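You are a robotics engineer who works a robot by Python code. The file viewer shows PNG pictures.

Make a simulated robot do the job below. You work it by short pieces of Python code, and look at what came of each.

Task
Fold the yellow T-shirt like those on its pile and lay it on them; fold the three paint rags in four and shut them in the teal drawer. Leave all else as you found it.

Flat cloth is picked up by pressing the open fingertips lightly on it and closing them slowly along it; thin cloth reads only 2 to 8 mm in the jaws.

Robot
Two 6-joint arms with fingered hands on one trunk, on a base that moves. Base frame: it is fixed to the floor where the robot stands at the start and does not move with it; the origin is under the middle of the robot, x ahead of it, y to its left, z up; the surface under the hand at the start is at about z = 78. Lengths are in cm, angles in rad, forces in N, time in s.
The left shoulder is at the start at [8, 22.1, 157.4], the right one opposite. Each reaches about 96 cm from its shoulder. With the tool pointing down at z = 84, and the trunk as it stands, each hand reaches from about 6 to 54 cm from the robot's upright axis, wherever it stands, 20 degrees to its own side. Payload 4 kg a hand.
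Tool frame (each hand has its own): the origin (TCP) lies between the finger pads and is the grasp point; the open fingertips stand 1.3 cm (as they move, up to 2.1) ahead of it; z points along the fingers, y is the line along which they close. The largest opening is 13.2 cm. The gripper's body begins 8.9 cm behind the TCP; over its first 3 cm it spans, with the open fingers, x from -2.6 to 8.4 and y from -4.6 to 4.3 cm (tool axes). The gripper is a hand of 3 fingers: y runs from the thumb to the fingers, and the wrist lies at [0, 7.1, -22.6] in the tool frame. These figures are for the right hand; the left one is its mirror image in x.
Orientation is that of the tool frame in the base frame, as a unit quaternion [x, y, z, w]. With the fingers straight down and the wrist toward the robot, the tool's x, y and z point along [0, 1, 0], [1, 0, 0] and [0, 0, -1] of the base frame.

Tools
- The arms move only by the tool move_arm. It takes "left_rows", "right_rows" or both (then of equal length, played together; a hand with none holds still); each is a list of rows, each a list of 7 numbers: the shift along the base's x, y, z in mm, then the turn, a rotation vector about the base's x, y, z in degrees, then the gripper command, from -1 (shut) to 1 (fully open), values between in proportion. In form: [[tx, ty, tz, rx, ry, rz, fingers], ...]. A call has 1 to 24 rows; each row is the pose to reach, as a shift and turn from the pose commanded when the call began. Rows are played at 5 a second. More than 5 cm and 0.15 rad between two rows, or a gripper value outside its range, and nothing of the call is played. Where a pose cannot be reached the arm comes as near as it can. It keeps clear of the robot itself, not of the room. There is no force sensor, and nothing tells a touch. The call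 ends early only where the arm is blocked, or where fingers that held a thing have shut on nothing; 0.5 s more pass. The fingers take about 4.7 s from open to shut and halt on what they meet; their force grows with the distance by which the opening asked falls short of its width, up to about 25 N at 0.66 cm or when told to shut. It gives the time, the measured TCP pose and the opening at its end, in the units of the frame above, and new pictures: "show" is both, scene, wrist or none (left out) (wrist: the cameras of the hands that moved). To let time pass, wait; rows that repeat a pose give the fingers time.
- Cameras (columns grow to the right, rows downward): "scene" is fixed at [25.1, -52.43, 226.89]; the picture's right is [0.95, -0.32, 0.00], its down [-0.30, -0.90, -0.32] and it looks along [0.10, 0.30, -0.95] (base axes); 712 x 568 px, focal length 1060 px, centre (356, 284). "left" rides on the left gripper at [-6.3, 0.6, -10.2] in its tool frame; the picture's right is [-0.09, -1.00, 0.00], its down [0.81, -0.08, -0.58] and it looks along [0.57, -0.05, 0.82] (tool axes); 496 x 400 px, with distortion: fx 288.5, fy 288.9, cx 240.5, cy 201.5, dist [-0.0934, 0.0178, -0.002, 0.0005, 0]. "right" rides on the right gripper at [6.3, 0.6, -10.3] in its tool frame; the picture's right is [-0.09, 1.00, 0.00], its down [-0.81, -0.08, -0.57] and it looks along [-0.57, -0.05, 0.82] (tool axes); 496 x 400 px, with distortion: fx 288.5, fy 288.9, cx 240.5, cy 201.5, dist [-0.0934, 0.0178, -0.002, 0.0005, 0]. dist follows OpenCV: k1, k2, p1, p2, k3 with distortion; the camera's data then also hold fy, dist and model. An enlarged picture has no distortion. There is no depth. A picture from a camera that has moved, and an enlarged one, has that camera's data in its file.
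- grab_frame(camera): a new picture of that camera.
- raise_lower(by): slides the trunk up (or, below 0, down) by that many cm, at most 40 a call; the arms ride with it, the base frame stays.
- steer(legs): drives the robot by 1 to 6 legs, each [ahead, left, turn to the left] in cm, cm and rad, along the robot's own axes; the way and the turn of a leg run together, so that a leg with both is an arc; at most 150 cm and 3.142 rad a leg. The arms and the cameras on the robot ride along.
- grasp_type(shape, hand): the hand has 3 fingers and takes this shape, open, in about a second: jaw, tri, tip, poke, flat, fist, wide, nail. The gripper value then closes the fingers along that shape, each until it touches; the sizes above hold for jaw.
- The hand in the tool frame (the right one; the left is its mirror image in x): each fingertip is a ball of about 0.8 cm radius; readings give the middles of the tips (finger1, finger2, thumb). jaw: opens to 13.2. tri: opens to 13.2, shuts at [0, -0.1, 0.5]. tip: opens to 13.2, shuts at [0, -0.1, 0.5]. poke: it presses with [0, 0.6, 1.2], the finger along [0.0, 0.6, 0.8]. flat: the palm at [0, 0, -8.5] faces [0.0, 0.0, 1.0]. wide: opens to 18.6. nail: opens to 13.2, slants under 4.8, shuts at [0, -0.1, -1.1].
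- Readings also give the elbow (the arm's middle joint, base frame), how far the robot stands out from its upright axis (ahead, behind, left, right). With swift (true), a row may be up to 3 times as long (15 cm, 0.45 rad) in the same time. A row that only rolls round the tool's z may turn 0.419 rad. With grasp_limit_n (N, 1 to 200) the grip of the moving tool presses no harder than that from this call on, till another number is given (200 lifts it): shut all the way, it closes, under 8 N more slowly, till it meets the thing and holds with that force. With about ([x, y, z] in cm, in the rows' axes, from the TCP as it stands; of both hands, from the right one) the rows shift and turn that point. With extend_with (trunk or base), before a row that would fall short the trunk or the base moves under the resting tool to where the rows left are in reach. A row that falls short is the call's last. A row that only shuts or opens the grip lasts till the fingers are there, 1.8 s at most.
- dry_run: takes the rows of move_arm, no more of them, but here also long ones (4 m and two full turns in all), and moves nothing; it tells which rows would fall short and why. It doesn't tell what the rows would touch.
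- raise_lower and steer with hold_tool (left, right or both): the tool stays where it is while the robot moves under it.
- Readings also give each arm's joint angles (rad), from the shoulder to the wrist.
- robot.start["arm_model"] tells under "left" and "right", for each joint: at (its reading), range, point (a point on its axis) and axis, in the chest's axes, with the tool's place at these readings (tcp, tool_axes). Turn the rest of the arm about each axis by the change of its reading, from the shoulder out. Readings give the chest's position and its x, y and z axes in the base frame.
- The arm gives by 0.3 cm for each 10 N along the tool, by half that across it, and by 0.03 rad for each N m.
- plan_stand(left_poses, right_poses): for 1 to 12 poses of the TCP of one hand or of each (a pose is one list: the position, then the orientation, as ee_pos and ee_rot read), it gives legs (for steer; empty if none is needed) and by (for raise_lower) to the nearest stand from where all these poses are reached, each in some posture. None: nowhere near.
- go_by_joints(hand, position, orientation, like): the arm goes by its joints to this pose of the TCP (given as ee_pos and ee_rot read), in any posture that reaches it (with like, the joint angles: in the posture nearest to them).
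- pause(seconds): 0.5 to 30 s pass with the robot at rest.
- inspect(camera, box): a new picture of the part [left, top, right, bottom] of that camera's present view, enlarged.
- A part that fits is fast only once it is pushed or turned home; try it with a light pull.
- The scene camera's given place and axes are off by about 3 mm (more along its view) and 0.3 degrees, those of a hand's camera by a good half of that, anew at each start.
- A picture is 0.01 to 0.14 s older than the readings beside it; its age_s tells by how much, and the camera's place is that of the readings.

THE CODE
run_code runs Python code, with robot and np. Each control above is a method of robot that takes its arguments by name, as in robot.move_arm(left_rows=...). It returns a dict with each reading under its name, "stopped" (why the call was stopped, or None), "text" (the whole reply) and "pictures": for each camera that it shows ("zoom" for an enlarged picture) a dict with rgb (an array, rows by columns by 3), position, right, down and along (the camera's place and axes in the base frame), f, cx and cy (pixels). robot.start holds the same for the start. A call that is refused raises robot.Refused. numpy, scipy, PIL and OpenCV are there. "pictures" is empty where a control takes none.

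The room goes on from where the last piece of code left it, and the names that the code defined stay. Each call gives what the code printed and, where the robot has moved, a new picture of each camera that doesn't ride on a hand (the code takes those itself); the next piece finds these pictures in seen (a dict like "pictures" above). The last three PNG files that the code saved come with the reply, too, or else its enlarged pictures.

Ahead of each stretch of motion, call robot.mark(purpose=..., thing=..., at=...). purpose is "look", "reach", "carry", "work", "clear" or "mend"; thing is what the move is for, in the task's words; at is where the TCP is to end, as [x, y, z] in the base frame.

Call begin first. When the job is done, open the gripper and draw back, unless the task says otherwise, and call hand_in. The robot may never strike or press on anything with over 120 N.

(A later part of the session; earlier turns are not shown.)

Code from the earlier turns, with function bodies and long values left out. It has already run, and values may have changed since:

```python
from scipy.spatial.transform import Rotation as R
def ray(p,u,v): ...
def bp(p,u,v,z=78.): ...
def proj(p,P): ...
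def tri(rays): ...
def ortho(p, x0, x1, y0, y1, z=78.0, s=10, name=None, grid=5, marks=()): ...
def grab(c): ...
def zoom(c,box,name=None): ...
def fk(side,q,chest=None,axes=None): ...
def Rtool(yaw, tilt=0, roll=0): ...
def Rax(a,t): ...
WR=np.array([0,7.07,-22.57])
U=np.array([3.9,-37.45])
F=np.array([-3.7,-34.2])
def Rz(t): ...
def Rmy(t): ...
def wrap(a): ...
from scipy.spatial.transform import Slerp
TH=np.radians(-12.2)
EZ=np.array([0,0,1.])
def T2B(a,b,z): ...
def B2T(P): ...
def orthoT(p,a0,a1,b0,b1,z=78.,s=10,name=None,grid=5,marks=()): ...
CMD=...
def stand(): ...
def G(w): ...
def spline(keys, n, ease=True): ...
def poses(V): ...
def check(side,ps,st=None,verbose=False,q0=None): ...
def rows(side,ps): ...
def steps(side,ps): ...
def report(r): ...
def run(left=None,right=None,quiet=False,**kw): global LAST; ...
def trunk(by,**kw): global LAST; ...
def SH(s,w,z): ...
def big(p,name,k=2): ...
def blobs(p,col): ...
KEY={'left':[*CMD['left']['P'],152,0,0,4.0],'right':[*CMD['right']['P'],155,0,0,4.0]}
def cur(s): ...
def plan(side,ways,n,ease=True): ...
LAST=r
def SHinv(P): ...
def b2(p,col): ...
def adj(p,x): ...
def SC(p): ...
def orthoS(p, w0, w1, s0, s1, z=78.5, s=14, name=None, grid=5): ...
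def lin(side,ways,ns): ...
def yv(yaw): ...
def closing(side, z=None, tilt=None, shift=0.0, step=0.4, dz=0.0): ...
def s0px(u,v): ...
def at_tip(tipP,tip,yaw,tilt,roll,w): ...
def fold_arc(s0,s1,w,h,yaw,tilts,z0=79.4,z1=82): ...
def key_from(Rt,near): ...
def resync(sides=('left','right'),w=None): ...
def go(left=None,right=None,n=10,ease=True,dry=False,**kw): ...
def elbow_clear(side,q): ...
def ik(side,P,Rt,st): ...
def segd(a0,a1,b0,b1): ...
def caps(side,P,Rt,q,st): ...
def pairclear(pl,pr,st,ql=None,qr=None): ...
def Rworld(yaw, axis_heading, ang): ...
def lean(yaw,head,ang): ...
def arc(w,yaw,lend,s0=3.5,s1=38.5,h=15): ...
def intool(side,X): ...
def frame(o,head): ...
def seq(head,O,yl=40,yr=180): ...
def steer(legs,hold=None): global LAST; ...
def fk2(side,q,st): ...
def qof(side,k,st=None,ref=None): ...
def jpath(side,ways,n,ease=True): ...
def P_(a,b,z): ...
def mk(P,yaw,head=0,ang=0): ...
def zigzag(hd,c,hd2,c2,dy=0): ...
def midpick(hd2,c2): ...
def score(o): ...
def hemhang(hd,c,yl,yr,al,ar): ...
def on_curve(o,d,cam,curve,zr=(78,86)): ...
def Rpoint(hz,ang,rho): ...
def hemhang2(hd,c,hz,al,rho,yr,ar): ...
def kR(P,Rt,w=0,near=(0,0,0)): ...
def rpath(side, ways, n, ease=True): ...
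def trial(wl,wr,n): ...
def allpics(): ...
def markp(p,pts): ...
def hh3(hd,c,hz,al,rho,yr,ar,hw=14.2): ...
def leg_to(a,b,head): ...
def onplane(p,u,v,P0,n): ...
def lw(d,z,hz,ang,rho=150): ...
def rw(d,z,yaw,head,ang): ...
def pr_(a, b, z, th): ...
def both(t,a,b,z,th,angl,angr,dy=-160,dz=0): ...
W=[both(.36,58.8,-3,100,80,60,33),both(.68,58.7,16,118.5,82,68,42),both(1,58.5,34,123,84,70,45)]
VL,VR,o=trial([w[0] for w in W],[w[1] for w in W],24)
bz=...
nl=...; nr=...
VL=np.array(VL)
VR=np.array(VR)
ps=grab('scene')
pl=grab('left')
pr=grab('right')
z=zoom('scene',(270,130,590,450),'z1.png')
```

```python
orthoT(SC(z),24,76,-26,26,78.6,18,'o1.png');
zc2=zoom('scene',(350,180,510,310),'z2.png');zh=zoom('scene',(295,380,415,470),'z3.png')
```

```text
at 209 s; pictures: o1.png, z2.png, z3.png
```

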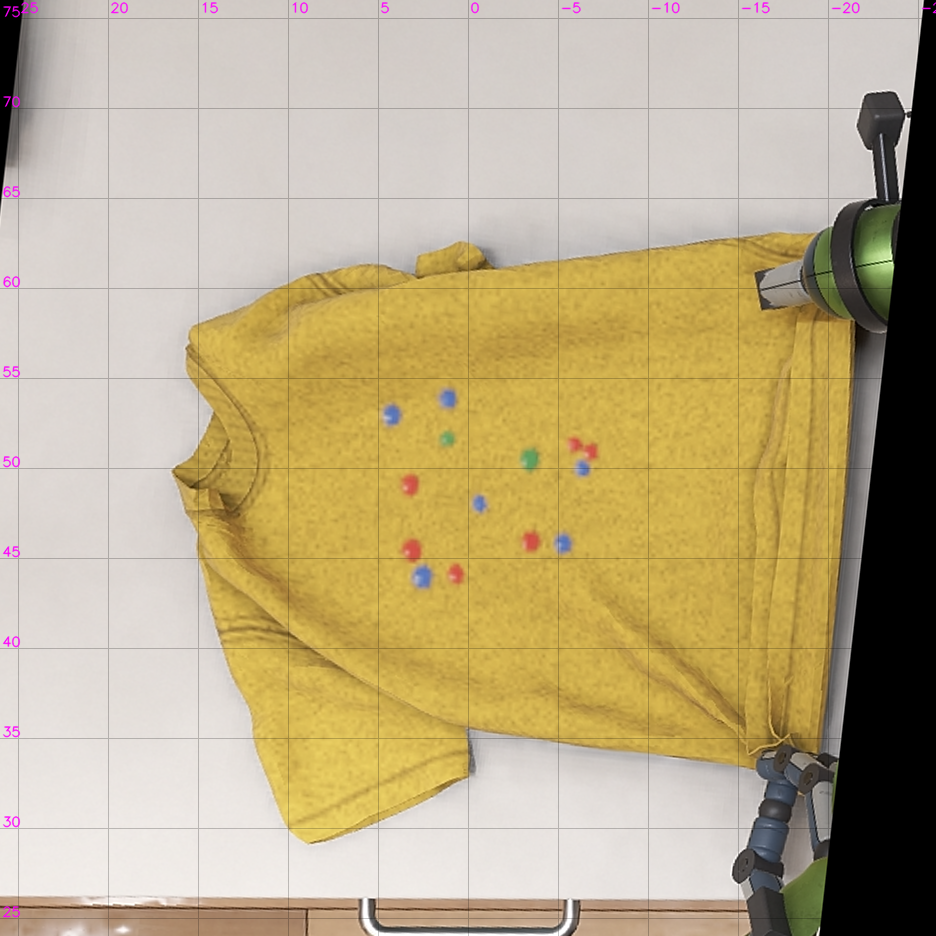

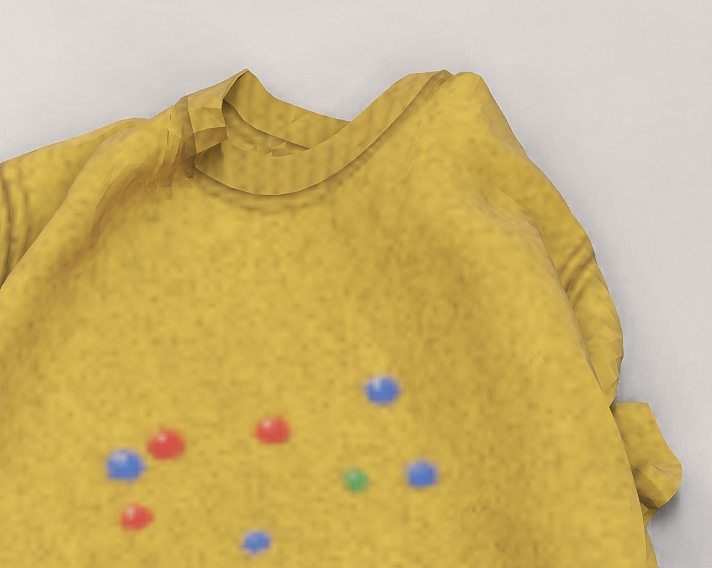

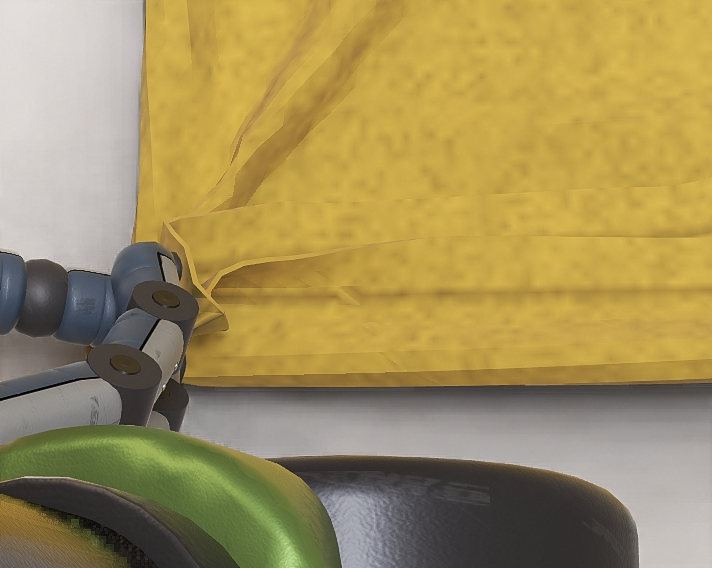

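```python
st0=stand()
PL0=CMD['left']['P'].copy();RL0=CMD['left']['R'].copy();PR0=CMD['right']['P'].copy();RR0=CMD['right']['R'].copy()
print(B2T(PL0),B2T(PR0),RL0.round(2))
hzl=81+np.degrees(TH)-60
for cz in(152,148,144,140):
    st=(*st0[:3],cz)
    for rho in(150,190,220):
        L=[(PL0,RL0,0),(T2B(33.5,-21,83),Rpoint(hzl,48,(150+rho)/2),0),(T2B(32,-24,81.5),Rpoint(hzl-8,48,rho),0),(T2B(32,-24,81.5),Rpoint(hzl-8,48,rho),0)]
        Rr=[(PR0,RR0,0),(PR0,RR0,0),(T2B(50,-14,80.5),Rtool(-80,20),0),(T2B(60,-26,80.5),Rtool(-80,20),0)]
        print(cz,rho,pairclear(L,Rr,st))
```

```text
[ 32.75452626 -18.00717812  81.        ] [ 60.  -20.5  80.8] [[ 0.5   0.46  0.73]
 [ 0.58 -0.8   0.11]
 [ 0.64  0.37 -0.67]]
152 150 ((2.5, 2, 'fore', 'up'), 0.26, 0.45)
152 190 ((4.6, 2, 'fore', 'up'), 0.18, 0.45)
152 220 ((6.4, 0, 'wr', 'up'), 0.14, 0.45)
148 150 ((-1.6, 2, 'wr', 'up'), 0.19, 0.39)
148 190 ((0.2, 1, 'wr', 'up'), 0.14, 0.39)
148 220 ((1.7, 0, 'wr', 'up'), 0.14, 0.39)
144 150 ((-5.7, 2, 'wr', 'up'), 0.08, 0.33)
144 190 ((-4.1, 1, 'wr', 'up'), 0.04, 0.33)
144 220 ((-2.5, 1, 'wr', 'up'), 0.05, 0.33)
140 150 ((-9.7, 2, 'wr', 'up'), -0.03, 0.22)
140 190 ((-7.5, 1, 'wr', 'up'), -0.05, 0.22)
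140 220 ((-5.9, 1, 'wr', 'up'), -0.03, 0.22)
at 209 s; pictures: none, as the robot has not moved
```

```python
for cz in(154,152,150):
    st=(*st0[:3],cz)
    for hz_,an_,rho in((-10,48,200),(-25,45,200),(-25,35,200),(-40,40,210),(-25,55,200)):
        Rf=Rpoint(hz_,an_,rho)
        L=[(PL0,RL0,0),(T2B(33.5,-21,83),Slerp([0,1],R.from_matrix([RL0,Rf]))(.5).as_matrix(),0),(T2B(32.5,-23.5,81.5),Rf,0),(T2B(32.5,-23.5,81.5),Rf,0)]
        Rr=[(PR0,RR0,0),(PR0,RR0,0),(T2B(54,-13,80.5),Rtool(-85,15),0),(T2B(59,-26,80.5),Rtool(-85,15),0)]
        print(cz,hz_,an_,rho,pairclear(L,Rr,st),Rf[:,1].round(2),B2T(L[-1][0]+Rf@[-6.8,.6,-11]).round(1))
```

```text
154 -10 48 200 ((9.1, 0, 'wr', 'up'), 0.18, 0.49) [-0.39 -0.89 -0.25] [ 19.9 -22.2  84. ]
154 -25 45 200 ((9.1, 0, 'wr', 'up'), 0.24, 0.49) [-0.62 -0.75 -0.24] [ 20.8 -19.   84.6]
154 -25 35 200 ((7.2, 2, 'wr', 'up'), 0.29, 0.49) [-0.65 -0.73 -0.2 ] [ 21.5 -19.2  86.7]
154 -40 40 210 ((9.1, 0, 'wr', 'up'), 0.28, 0.49) [-0.85 -0.42 -0.32] [ 23.4 -15.4  85.9]
154 -25 55 200 ((9.1, 0, 'wr', 'up'), 0.19, 0.49) [-0.57 -0.77 -0.28] [ 20.4 -18.9  82.4]
152 -10 48 200 ((6.4, 0, 'wr', 'up'), 0.18, 0.45) [-0.39 -0.89 -0.25] [ 19.9 -22.2  84. ]
152 -25 45 200 ((6.4, 0, 'wr', 'up'), 0.24, 0.45) [-0.62 -0.75 -0.24] [ 20.8 -19.   84.6]
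152 -25 35 200 ((5.2, 2, 'wr', 'up'), 0.29, 0.45) [-0.65 -0.73 -0.2 ] [ 21.5 -19.2  86.7]
152 -40 40 210 ((6.4, 0, 'wr', 'up'), 0.28, 0.45) [-0.85 -0.42 -0.32] [ 23.4 -15.4  85.9]
152 -25 55 200 ((6.4, 0, 'wr', 'up'), 0.19, 0.45) [-0.57 -0.77 -0.28] [ 20.4 -18.9  82.4]
150 -10 48 200 ((3.9, 0, 'wr', 'up'), 0.18, 0.42) [-0.39 -0.89 -0.25] [ 19.9 -22.2  84. ]
150 -25 45 200 ((3.9, 0, 'wr', 'up'), 0.24, 0.42) [-0.62 -0.75 -0.24] [ 20.8 -19.   84.6]
150 -25 35 200 ((3.3, 2, 'wr', 'up'), 0.29, 0.42) [-0.65 -0.73 -0.2 ] [ 21.5 -19.2  86.7]
150 -40 40 210 ((3.9, 0, 'wr', 'up'), 0.28, 0.42) [-0.85 -0.42 -0.32] [ 23.4 -15.4  85.9]
150 -25 55 200 ((3.9, 0, 'wr', 'up'), 0.19, 0.42) [-0.57 -0.77 -0.28] [ 20.4 -18.9  82.4]
at 209 s; pictures: none, as the robot has not moved
```

```python
robot.mark(purpose='mend',thing='yellow T-shirt',at=[float(x) for x in T2B(33,-24.5,81.6)])
r=trunk(-5,hold_tool='both')
VL=rpath('left',[(.5,T2B(33.3,-21,83.2),Rpoint(1,48,178),0),(1,T2B(33,-24.5,81.6),Rpoint(-6,48,207),0)],9)
print(steps('left',poses(VL)));assert steps('left',poses(VL))[1]<.149
r=go(VL)
pl=grab('left'); pr=grab('right')
z=zoom('scene',(290,310,560,500),'z1.png');big(pl,'l.png'); big(pr,'r.png')
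```

```text
t 210.2 stopped None stand (-2.55, -19.64, 0.422, 157.51)
  left [ 28.11 -24.81  81.19] T [ 32.7 -18.3  81.2] err [-0.1  -0.29  0.19] [ 0.4 -0.3  0.1] w 0.0 [[-1.16, 0.56, 0.67], [1.27, -0.07, 0.41], [-0.05, -0.26, 0.29]] q [-1.515, 0.6, 0.0, 0.031, -0.588, -1.206, 0.838]
  right [ 53.97 -32.82  80.84] T [ 59.7 -20.7  80.8] err [-0.34 -0.1   0.04] [0.2 0.5 0. ] w 0.86 [[1.19, 0.6, 0.27], [-1.24, 0.77, 0.38], [-0.02, -0.58, -0.02]] q [0.733, 0.288, 0.0, 0.609, 1.114, -1.44, 0.726]
(np.float64(1.15), 0.17)
Traceback (most recent call last):
  File "code114", line 4, in <module>
    print(steps('left',poses(VL)));assert steps('left',poses(VL))[1]<.149
                                          ^^^^^^^^^^^^^^^^^^^^^^^^^^^^^^^
AssertionError
at 210 s; pictures: scene
```

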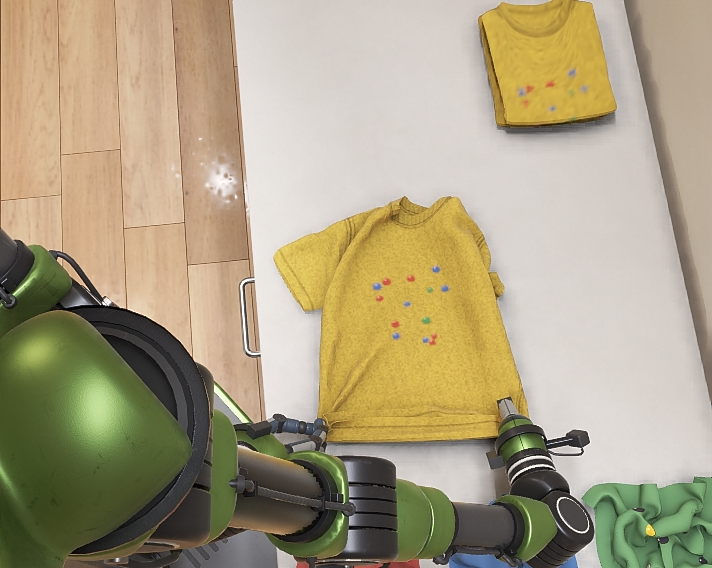

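```python
for hz_,an_,rho,n in((-25,40,200,12),(-35,38,205,13),(-25,32,195,12)):
    wl=[(.45,T2B(33.3,-20,83.6),Rpoint((9+hz_)/2,(48+an_)/2-2,(150+rho)/2-4),0),(1,T2B(33,-24.5,81.6),Rpoint(hz_,an_,rho),0)]
    VL=rpath('left',wl,n);print(hz_,an_,rho,Rpoint(hz_,an_,rho)[:,1].round(2));go(VL,dry=True)
    print([round(ik('left',P,Rt,stand())[0][0][3],2) if ik('left',P,Rt,stand()) else None for P,Rt,_ in poses(VL)])
```

```text
-25 40 200 [-0.63 -0.74 -0.22]
left margin,jump (0.17, 0.45) step [1.09, 0.137]
left hand would fall short: row 2, 3, 4, 5, 6, 7, 8, 9, 10, 11, 12 (row 2: joint 3 at its end (1 is at the shoulder); short by 0.8 cm and 0.105 rad; another posture of the arm reaches the last pose; with extend_with the robot looks for a place from which the rows are in reach)
left fingertips at the last pose, as now bent (base frame): [[26.4, -31.0, 80.4], [27.8, -31.9, 82.2], [27.3, -31.0, 81.6]]
NOT OK
[np.float64(0.48), np.float64(0.6), np.float64(0.7), np.float64(0.77), np.float64(0.82), np.float64(0.83), np.float64(0.82), np.float64(0.8), np.float64(0.78), np.float64(0.74), np.float64(0.69), np.float64(0.67)]
-35 38 205 [-0.79 -0.55 -0.26]
left margin,jump (0.17, 0.45) step [1.01, 0.15]
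left hand would fall short: row 2, 3, 4, 5, 6, 7, 8, 9, 10, 11, 12, 13 (row 2: joint 3 at its end (1 is at the shoulder); short by 0.8 cm and 0.105 rad; another posture of the arm reaches the last pose; with extend_with the robot looks for a place from which the rows are in reach)
left fingertips at the last pose, as now bent (base frame): [[26.4, -30.7, 80.4], [27.6, -32.1, 82.1], [27.3, -31.1, 81.6]]
NOT OK
[np.float64(0.48), np.float64(0.6), np.float64(0.72), np.float64(0.8), np.float64(0.86), np.float64(0.9), np.float64(0.91), np.float64(0.91), np.float64(0.9), np.float64(0.89), np.float64(0.87), np.float64(0.84), np.float64(0.83)]
-25 32 195 [-0.61 -0.78 -0.14]
left margin,jump (0.18, 0.46) step [1.09, 0.133]
left hand would fall short: row 2, 3, 4, 5, 6, 7, 8, 9, 10, 11, 12 (row 2: joint 3 at its end (1 is at the shoulder); short by 0.9 cm and 0.105 rad; another posture of the arm reaches the last pose; with extend_with the robot looks for a place from which the rows are in reach)
left fingertips at the last pose, as now bent (base frame): [[26.2, -31.0, 80.5], [27.9, -31.9, 82.0], [27.2, -31.0, 81.5]]
NOT OK
[np.float64(0.49), np.float64(0.62), np.float64(0.74), np.float64(0.81), np.float64(0.86), np.float64(0.88), np.float64(0.87), np.float64(0.87), np.float64(0.85), np.float64(0.82), np.float64(0.78), np.float64(0.76)]
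at 210 s; pictures: scene
```

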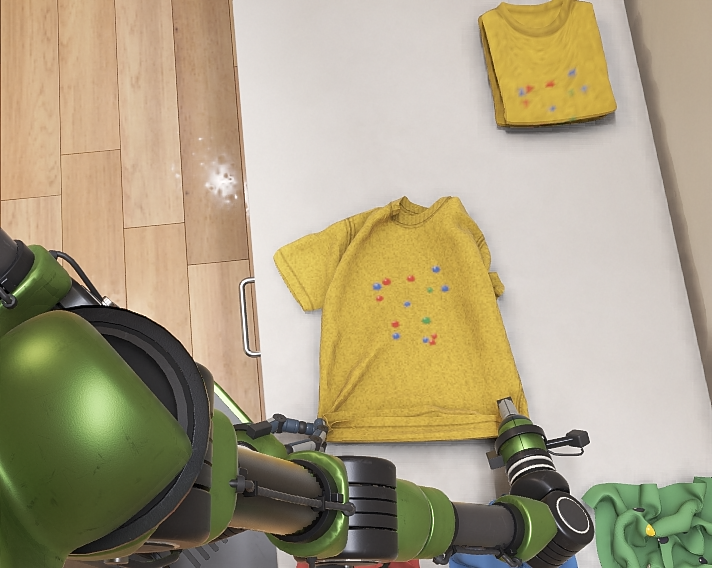

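```python
print('straight at',np.arctan2(U[0],-U[1])-np.arctan2(F[0],-F[1]))
q0=np.array(LAST['left_joint angles']);st=stand()
Pm=T2B(33.3,-20,83.6);Rm=Rpoint(-5,43,168)
q1=ik('left',Pm,Rm,st)[0][0];print(q1.round(2))
for t in np.linspace(0,1,9):
    P,Rt=fk2('left',q0+(q1-q0)*t,st);print(round(t,2),B2T(P).round(1),np.linalg.norm(P-PR0).round(1))
sh=np.array([st[0],st[1],st[3]])+Rz(st[2])@[8,22.1,0];W_=PL0+RL0@WR;d=(W_-sh)/np.linalg.norm(W_-sh)
for out in(.2,.3,.4,.5,.6):
    ps_=[(PL0+d*x,RL0,-1) for x in(out,out,-.5,-1.5,-3)]
    print(out,robot.dry_run(left_rows=rows('left',ps_))['text'][:200])
```

```text
straight at 0.2115328077123459
[-1.54  0.24  0.    0.79 -0.76 -1.51  0.18]
0.0 [ 32.7 -18.1  81.1] 27.4
0.12 [ 33.2 -18.8  80.9] 26.9
0.25 [ 33.5 -19.4  80.9] 26.5
0.38 [ 33.7 -19.8  81. ] 26.3
0.5 [ 33.8 -20.1  81.2] 26.2
0.62 [ 33.8 -20.3  81.6] 26.2
0.75 [ 33.7 -20.3  82.1] 26.3
0.88 [ 33.6 -20.2  82.8] 26.5
1.0 [ 33.3 -20.   83.6] 26.9
0.2 left hand would fall short: row 3, 4, 5 (row 3: joint 3 at its end (1 is at the shoulder); short by 0.5 cm and 0.0 rad; another posture of the arm reaches the last pose; with extend_with the robot loo
0.3 every row is in reach
left fingertips at the last pose, as now bent (base frame): [[27.5, -24.2, 82.6], [28.2, -22.4, 84.1], [27.4, -22.9, 83.3]]
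0.4 every row is in reach
left fingertips at the last pose, as now bent (base frame): [[27.5, -24.2, 82.6], [28.2, -22.4, 84.1], [27.4, -22.9, 83.3]]
0.5 every row is in reach
left fingertips at the last pose, as now bent (base frame): [[27.5, -24.2, 82.6], [28.2, -22.4, 84.1], [27.4, -22.9, 83.3]]
0.6 left hand would fall short: row 1, 2 (row 1: the arm is stretched; short by 0.3 cm and 0.0 rad; another posture of the arm reaches the last pose; with extend_with the robot looks for a place from whic
at 210 s; pictures: scene
```

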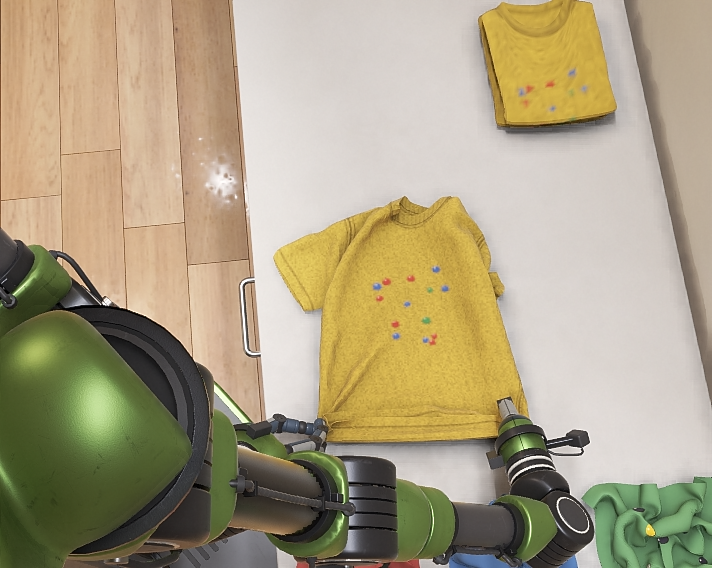

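```python
hz_,an_,rho,n=-25,40,200,12
wl=[(.45,T2B(33.3,-20,83.6),Rpoint((9+hz_)/2,(48+an_)/2-2,(150+rho)/2-4),0),(1,T2B(33,-24.5,81.6),Rpoint(hz_,an_,rho),0)]
VL=rpath('left',wl,n);k0=np.array(cur('left'));k0[:3]+=d*.4
VL=np.vstack([k0,k0,VL])
r=go(VL)
pl=grab('left'); pr=grab('right')
z=zoom('scene',(290,310,560,500),'z1.png');big(pl,'l.png'); big(pr,'r.png')
```

```text
left margin,jump (-0.07, 0.24) step [1.09, 0.137]
Traceback (most recent call last):
  File "code118", line 5, in <module>
    r=go(VL)
  File "code35", line 20, in go
    assert ok or force,'kinematics'
           ^^^^^^^^^^^
AssertionError: kinematics
at 210 s; pictures: scene
```

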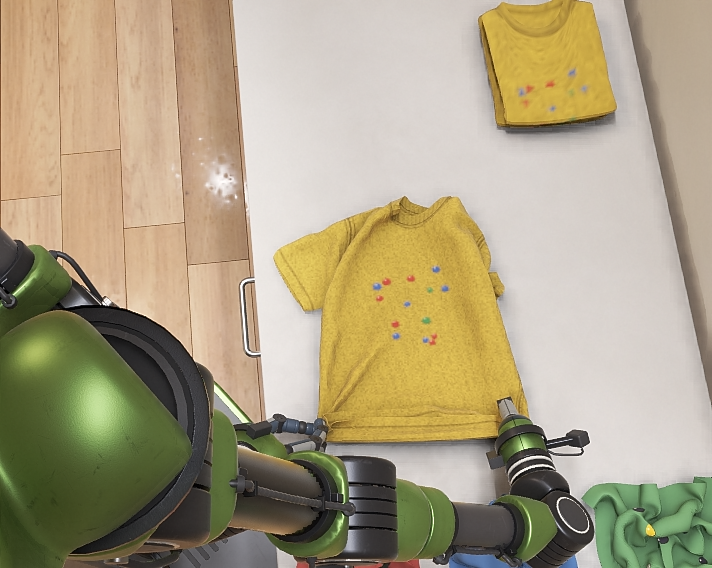

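```python
r=go(VL,force=True)
pl=grab('left'); pr=grab('right')
z=zoom('scene',(290,310,560,500),'z1.png');big(pl,'l.png'); big(pr,'r.png')
```

```text
left margin,jump (-0.07, 0.24) step [1.09, 0.137]
t 213.7 stopped None stand (-2.55, -19.64, 0.422, 157.4)
  left [ 27.  -31.2  81.8] T [ 33.  -24.8  81.8] err [-0.08 -0.28  0.2 ] [-0.2 -0.4  0.1] w 0.0 [[-1.2, 0.43, 0.67], [1.27, -0.07, 0.41], [-0.05, -0.26, 0.29]] q [-1.611, 0.227, 0.0, 0.672, -1.246, -1.236, -0.225]
  right [ 53.96 -32.82  80.85] T [ 59.7 -20.7  80.8] err [-0.35 -0.1   0.05] [0.2 0.5 0. ] w 0.86 [[1.19, 0.6, 0.27], [-1.24, 0.77, 0.38], [-0.02, -0.58, -0.02]] q [0.735, 0.284, 0.0, 0.62, 1.114, -1.443, 0.731]
at 214 s; pictures: scene, z1.png, l.png, r.png
```

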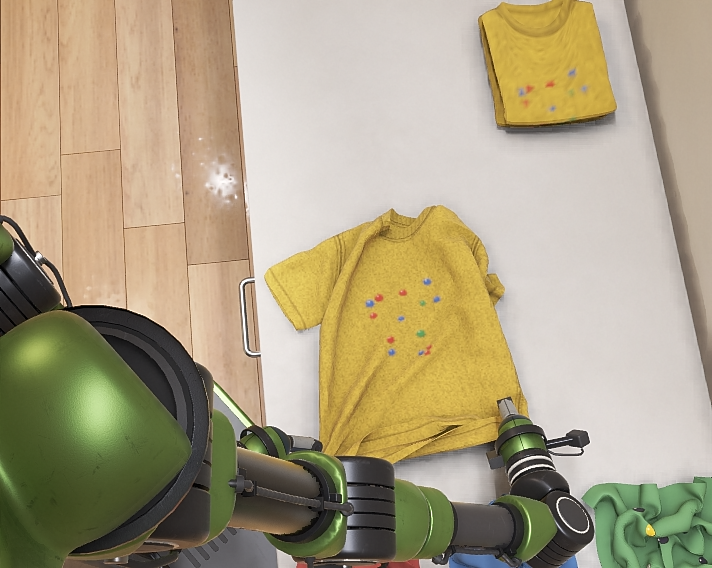

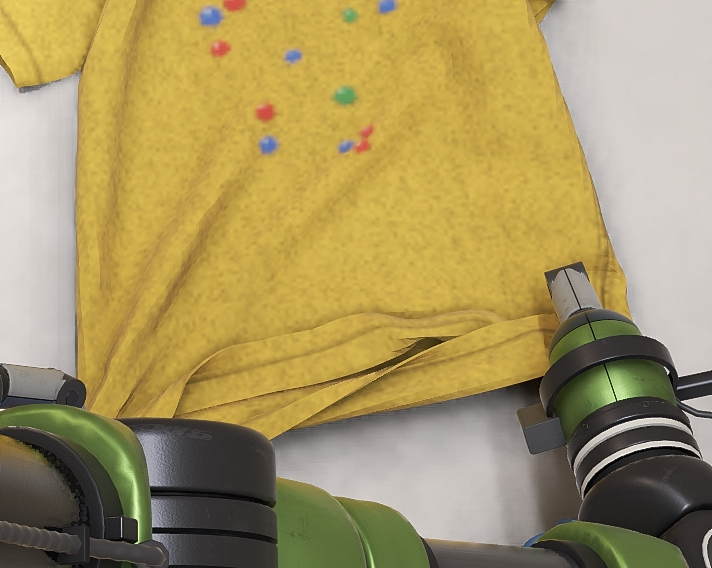

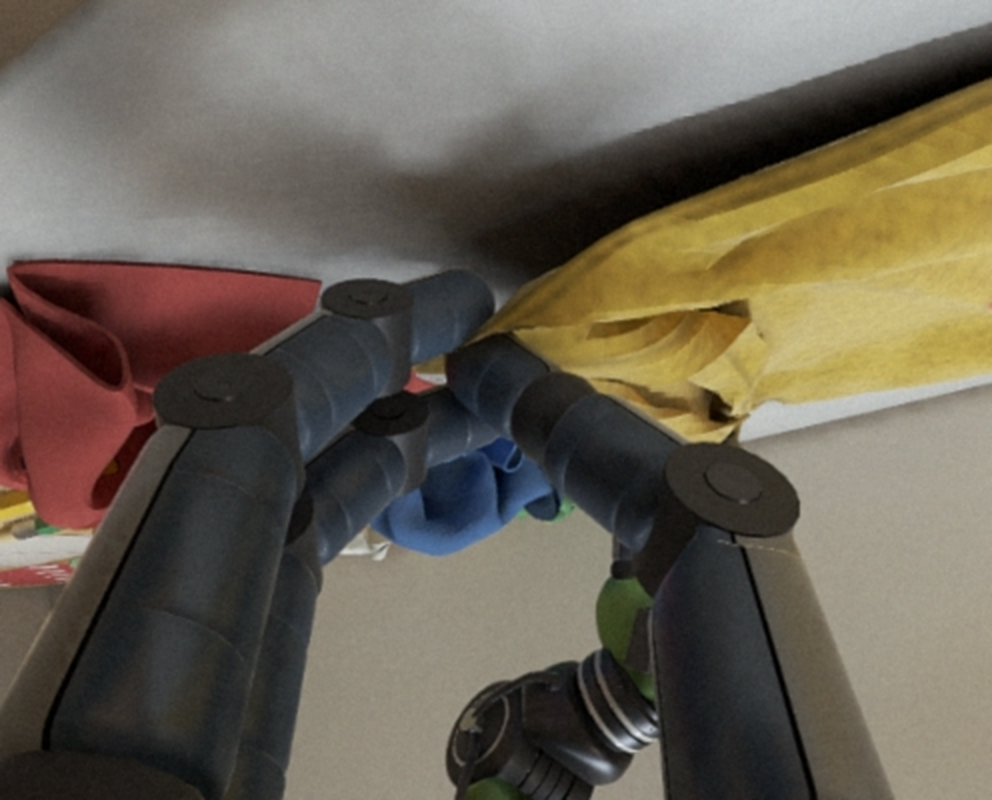

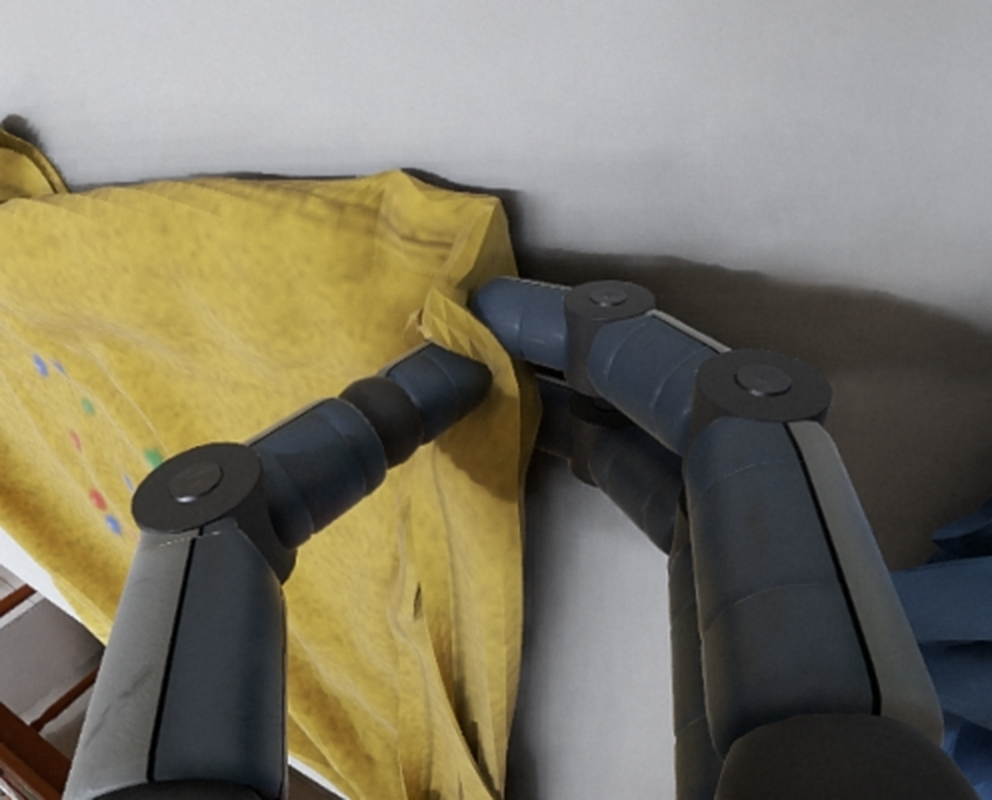

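```python
k=cur('right');print(np.round(k,1))
k1=[*(np.array(k[:3])+[0,0,.1]),*k[3:6],1.6];k2=[*(np.array(k[:3])+[0,0,.6]),*k[3:6],2.6]
V0=lin('right',[k1,k2],[2,1])
r=go(None,V0)
VR=plan('right',[(.4,[*T2B(59,-19.5,85),-92,-15,0,2.8]),(1,[*T2B(52,-14,84),-75,15,0,2.8])],9)
print(pairclear([poses([cur('left')])[0]]*9,poses(VR),stand()))
robot.mark(purpose='mend',thing='yellow T-shirt',at=[float(x) for x in VR[-1][:3]])
r=go(None,VR)
pl=grab('left'); pr=grab('right')
z=zoom('scene',(290,310,560,500),'z1.png');big(pl,'l.png'); big(pr,'r.png')
```

```text
[ 54.3 -32.7  80.8 -89.2 -24.3   9.5   0. ]
right margin,jump (0.3, 0.05) step [0.5, 0.0]
t 216.0 stopped None stand (-2.55, -19.64, 0.422, 157.4)
  left [ 26.96 -31.19  81.77] T [ 32.9 -24.8  81.8] err [-0.12 -0.27  0.17] [-0.3 -0.3  0.2] w 0.0 [[-1.2, 0.43, 0.67], [1.27, -0.07, 0.41], [-0.05, -0.26, 0.29]] q [-1.613, 0.227, 0.0, 0.67, -1.246, -1.236, -0.222]
  right [ 53.99 -32.64  81.46] T [ 59.7 -20.5  81.5] err [-0.32  0.08  0.06] [0.2 0.5 0. ] w 2.64 [[1.17, 2.12, 0.53], [-1.31, 2.11, 0.44], [0.04, -2.22, 0.42]] q [0.73, 0.258, 0.0, 0.684, 1.112, -1.457, 0.768]
((11.0, 8, 'wr', 'up'), 0.26, 0.42)
right margin,jump (0.42, 0.15) step [2.53, 0.166]
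Traceback (most recent call last):
  File "code120", line 8, in <module>
    r=go(None,VR)
  File "code35", line 21, in go
    r=run(**a,**kw)
  File "code9", line 64, in run
    r=robot.move_arm(**a,**kw);LAST=r
Refused: row 7 steps farther than a row can; nothing moved
at 216 s; pictures: scene
```

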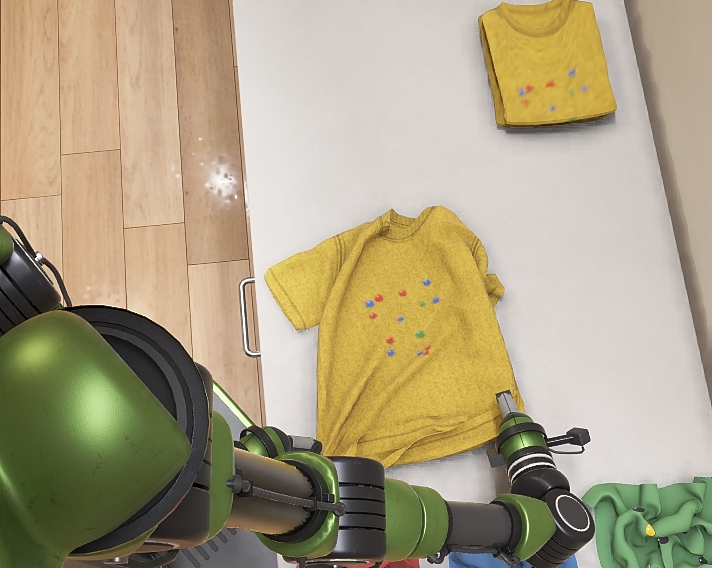

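```python
def fit(n,dmax=4.6,**gens):
    # gens: side -> function of n giving the key rows; the fewest rows >= n within the step limits
    while True:
        V={s:g(n) for s,g in gens.items()}
        if all(steps(s,poses(v))[0]<=dmax and steps(s,poses(v))[1]<.147 for s,v in V.items()):return V
        n+=1
V=fit(9,right=lambda n:plan('right',[(.4,[*T2B(59,-19.5,85),-90,-12,4,2.8]),(1,[*T2B(52,-14,84),-75,15,0,2.8])],n))
r=go(**V)
pl=grab('left'); pr=grab('right')
z=zoom('scene',(290,310,560,500),'z1.png');big(pr,'r.png');orthoT(pr,30,70,-34,-4,78.8,24,'o1.png');
```

```text
right margin,jump (0.43, 0.16) step [2.53, 0.144]
t 218.3 stopped None stand (-2.55, -19.64, 0.422, 157.4)
  left [ 26.97 -31.19  81.77] T [ 33.  -24.8  81.8] err [-0.11 -0.27  0.17] [-0.3 -0.3  0.2] w 0.0 [[-1.2, 0.43, 0.67], [1.27, -0.07, 0.41], [-0.05, -0.26, 0.29]] q [-1.613, 0.23, 0.0, 0.667, -1.246, -1.234, -0.222]
  right [ 47.48 -24.63  84.09] T [ 51.6 -14.   84.1] err [-0.39  0.04  0.09] [-0.1  0.2 -0.2] w 2.82 [[1.18, 2.2, 0.57], [-1.16, 2.21, 0.51], [-0.07, -2.3, 0.43]] q [0.108, -0.007, 0.0, 1.328, 0.45, -1.325, 1.515]
at 218 s; pictures: scene, z1.png, r.png, o1.png
```

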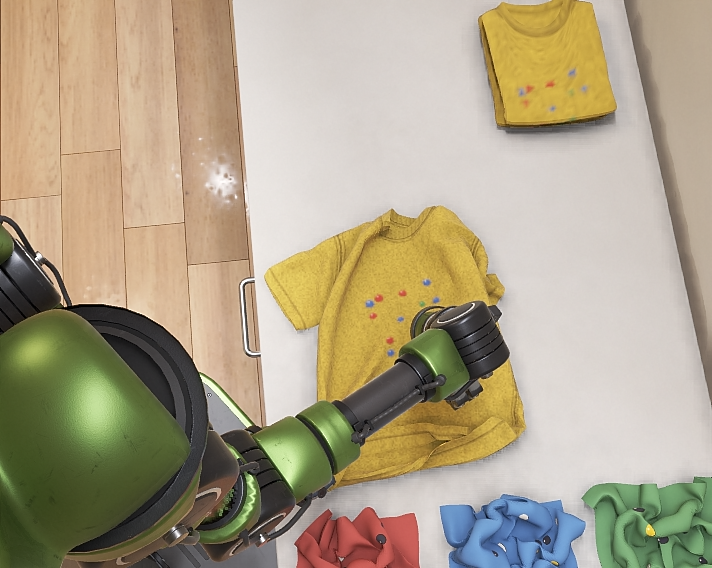

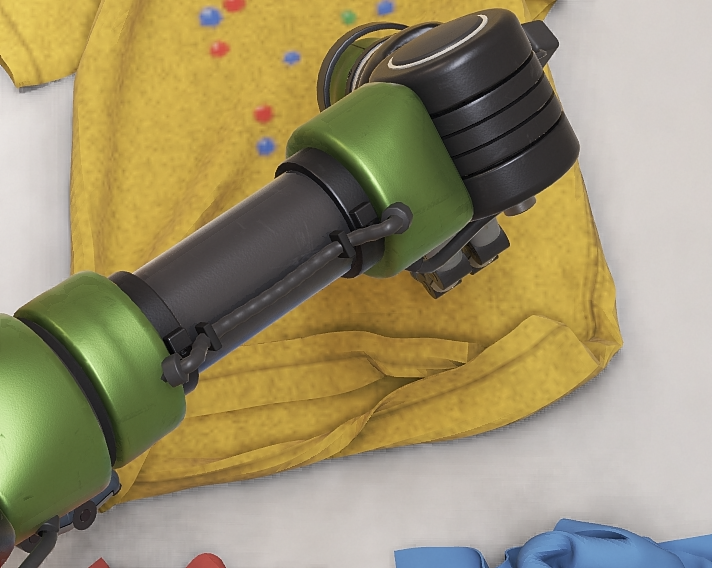

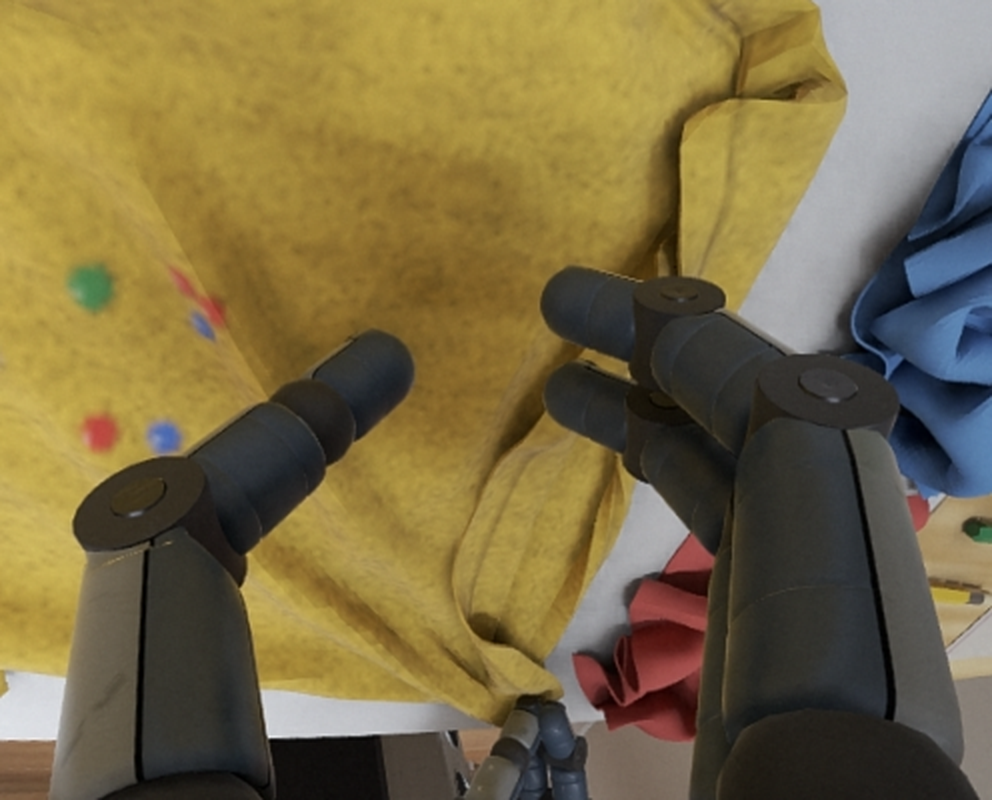

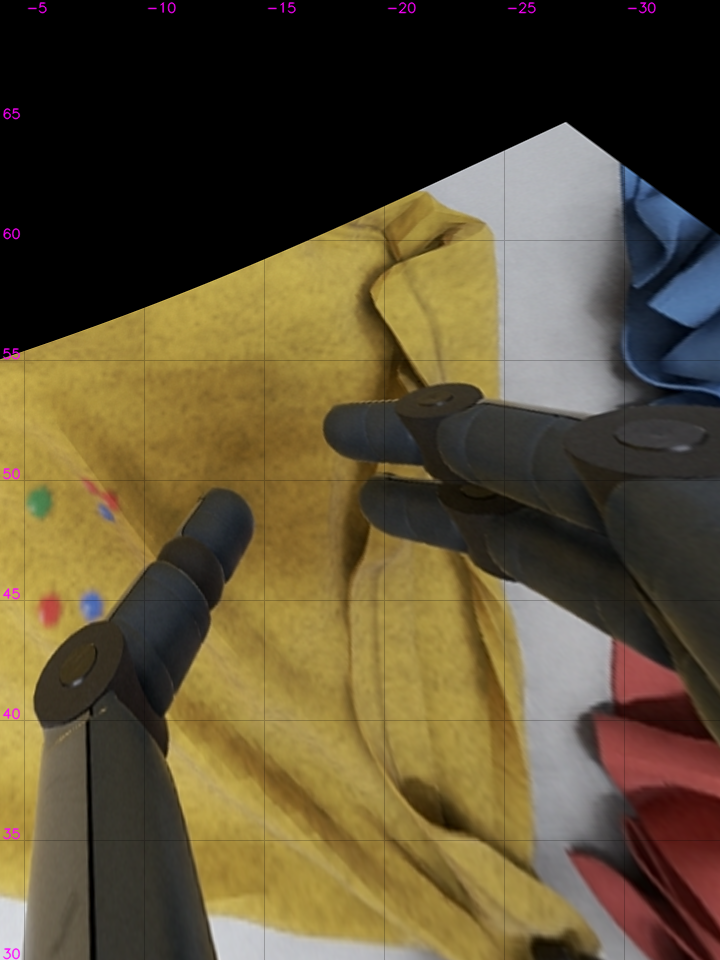

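```python
TH_=[-0.07,-2.3,0.43]
def tk(a,b,z,yaw,tilt=20,w=2.8,tip=None):return at_tip(T2B(a+.35,b,z),tip or TH_,yaw,tilt,0,w)
ways=[(.2,tk(46.5,-15,80.3,-78)),(.32,tk(46.5,-18,79.3,-76)),(.5,tk(48,-23,79.3,-66)),(.68,tk(53,-25.3,79.3,-48)),(.87,tk(60,-25.3,79.3,-38)),(1,tk(63.5,-25,80.3,-35))]
V=fit(22,right=lambda n:plan('right',ways,n))
for v_ in V['right']:
    Rt=Rtool(*v_[3:6]);print(B2T(v_[:3]+Rt@TH_).round(1),B2T(v_[:3]+Rt@[-1.16,2.2,.5]).round(1))
print(pairclear([poses([cur('left')])[0]]*len(V['right']),poses(V['right']),stand()))
_=go(**V,dry=True)
```

```text
[ 50.6 -12.3  82.8] [ 51.6 -16.6  83.9]
[ 49.4 -12.7  82.2] [ 50.3 -17.   83.4]
[ 48.2 -13.4  81.5] [ 49.  -17.7  82.8]
[ 47.3 -14.2  80.8] [ 48.1 -18.5  82.3]
[ 46.9 -15.   80.3] [ 47.6 -19.3  81.8]
[ 46.7 -16.1  79.8] [ 47.5 -20.4  81.2]
[ 46.8 -17.5  79.3] [ 47.6 -21.8  80.8]
[ 47.  -18.8  79.3] [ 48.  -23.1  80.8]
[ 47.4 -20.3  79.3] [ 48.6 -24.6  80.8]
[ 47.9 -21.8  79.3] [ 49.3 -26.   80.8]
[ 48.4 -23.   79.3] [ 50.  -27.1  80.8]
[ 49.2 -23.9  79.3] [ 51.2 -27.8  80.8]
[ 50.7 -24.6  79.3] [ 53.  -28.4  80.8]
[ 52.4 -25.1  79.3] [ 55.  -28.6  80.8]
[ 54.  -25.4  79.3] [ 56.9 -28.7  80.8]
[ 55.9 -25.5  79.3] [ 58.9 -28.6  80.8]
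[ 57.8 -25.4  79.3] [ 61.1 -28.4  80.8]
[ 59.7 -25.3  79.3] [ 63.  -28.2  80.8]
[ 61.2 -25.2  79.4] [ 64.6 -28.   80.9]
[ 62.6 -25.1  79.8] [ 66.1 -27.8  81.2]
[ 63.6 -25.   80.2] [ 67.1 -27.7  81.6]
[ 63.9 -25.   80.3] [ 67.3 -27.7  81.8]
((9.2, 7, 'f2', 'body'), 0.26, 0.43)
right margin,jump (0.43, 0.12) step [2.02, 0.098]
ok
at 218 s; pictures: scene
```

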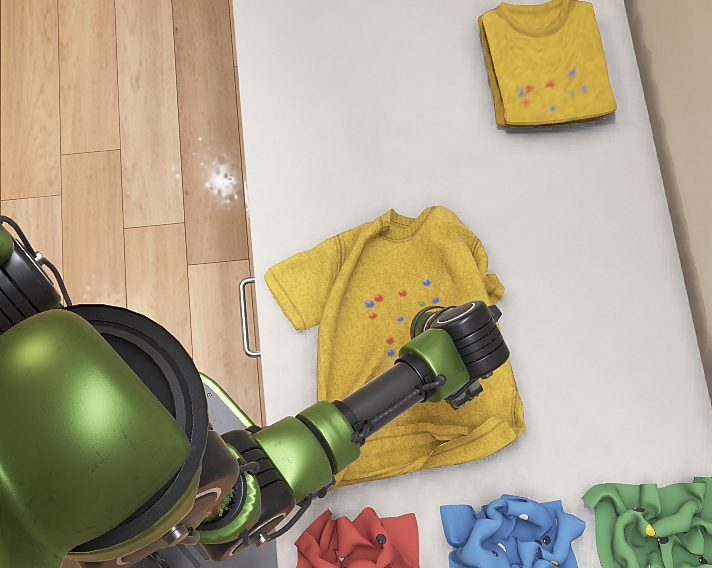

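```python
ways=[(.2,tk(46.2,-15,80.3,-76)),(.32,tk(46.2,-18,79.3,-70)),(.5,tk(47.7,-23,79.3,-52)),(.68,tk(53,-25,79.3,-36)),(.87,tk(60,-25,79.3,-28)),(1,tk(63.5,-24.7,80.3,-26))]
V=fit(22,right=lambda n:plan('right',ways,n));VS=V['right']
r=go(None,VS[:12])
pr=grab('right');big(pr,'r.png');pl=grab('left');big(pl,'l.png')
```

```text
right margin,jump (0.42, 0.14) step [1.69, 0.097]
t 221.2 stopped None stand (-2.55, -19.64, 0.422, 157.4)
  left [ 26.96 -31.2   81.77] T [ 32.9 -24.8  81.8] err [-0.12 -0.28  0.17] [-0.3 -0.3  0.2] w 0.0 [[-1.2, 0.43, 0.67], [1.27, -0.07, 0.41], [-0.05, -0.26, 0.29]] q [-1.613, 0.23, 0.0, 0.667, -1.246, -1.234, -0.222]
  right [ 43.88 -35.02  80.56] T [ 50.3 -25.   80.6] err [-0.4   0.07  0.07] [ 0.1  0.3 -0.3] w 2.84 [[1.18, 2.2, 0.57], [-1.16, 2.21, 0.51], [-0.07, -2.3, 0.43]] q [0.344, -0.131, 0.0, 1.346, 0.278, -1.445, 0.841]
at 221 s; pictures: scene, r.png, l.png
```

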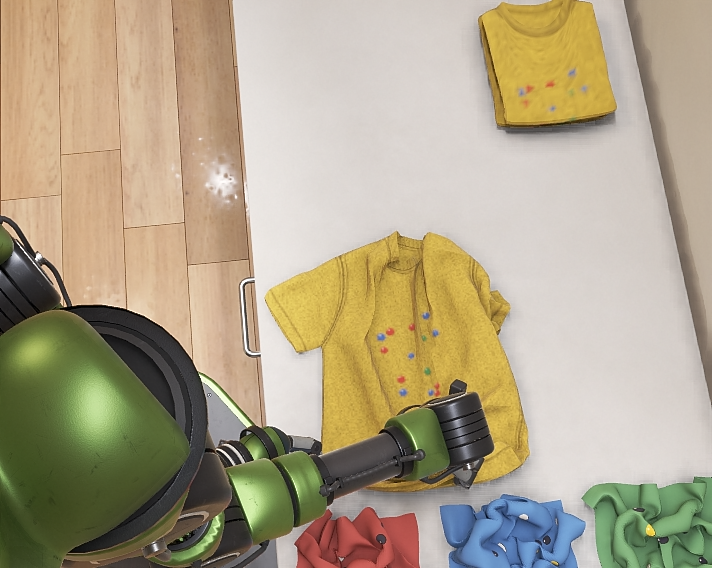

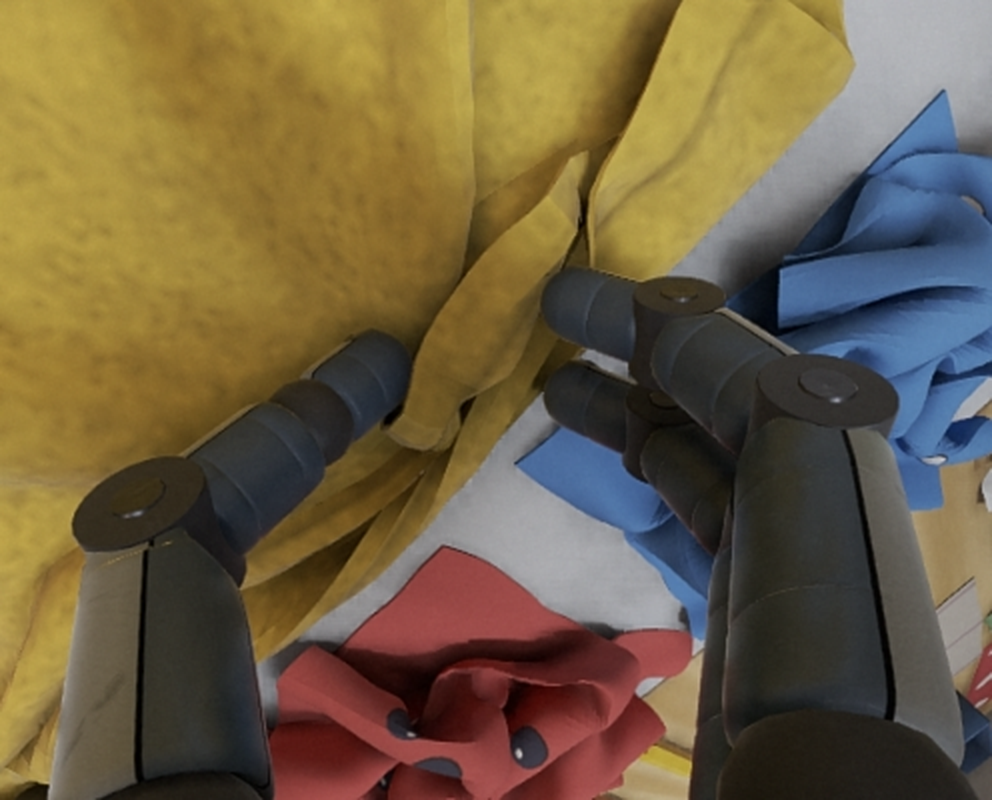

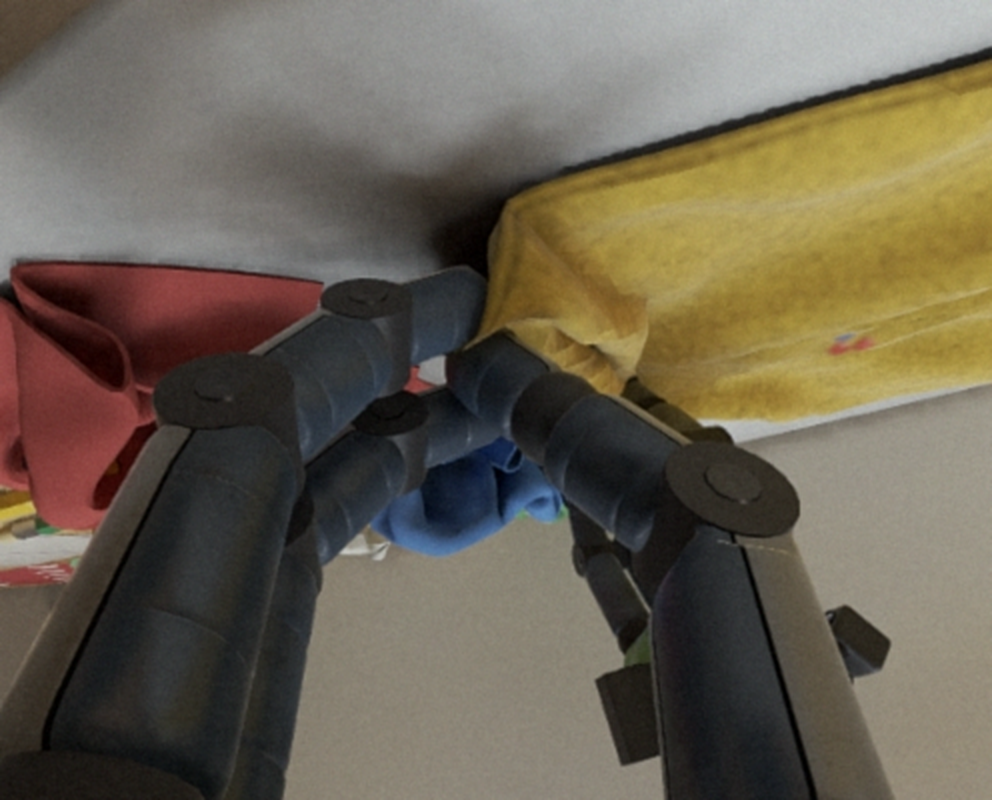

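```python
k=np.array(cur('right'));print(k.round(1))
k1=k.copy();k1[:3]+=T2B(-.8,1.2,2.6)
V=fit(10,right=lambda n:plan('right',[(.3,list(k1)),(1,[*T2B(60,-20,86),-70,8,0,3.6])],n))
robot.mark(purpose='mend',thing='yellow T-shirt',at=[float(x) for x in V['right'][-1][:3]])
r=go(**V)
pr=grab('right');big(pr,'r.png');z=zoom('scene',(250,220,580,520),'z1.png');zr=zoom('right',(150,40,430,265),'z2.png')
```

```text
[ 44.3 -35.1  80.5 -47.1  20.    0.    2.8]
right margin,jump (0.39, 0.09) step [2.76, 0.114]
t 223.8 stopped None stand (-2.55, -19.64, 0.422, 157.4)
  left [ 26.95 -31.19  81.77] T [ 32.9 -24.8  81.8] err [-0.13 -0.27  0.17] [-0.3 -0.3  0.2] w 0.0 [[-1.2, 0.43, 0.67], [1.27, -0.07, 0.41], [-0.05, -0.26, 0.29]] q [-1.613, 0.229, 0.0, 0.668, -1.246, -1.236, -0.222]
  right [ 54.03 -32.19  86.04] T [ 59.6 -20.   86. ] err [-0.39  0.04  0.04] [0.  0.3 0.2] w 3.52 [[1.24, 2.63, 0.51], [-1.21, 2.68, 0.51], [-0.01, -2.61, 0.39]] q [0.403, 0.147, 0.0, 1.199, 0.524, -1.552, 1.175]
at 224 s; pictures: scene, r.png, z1.png, z2.png
```

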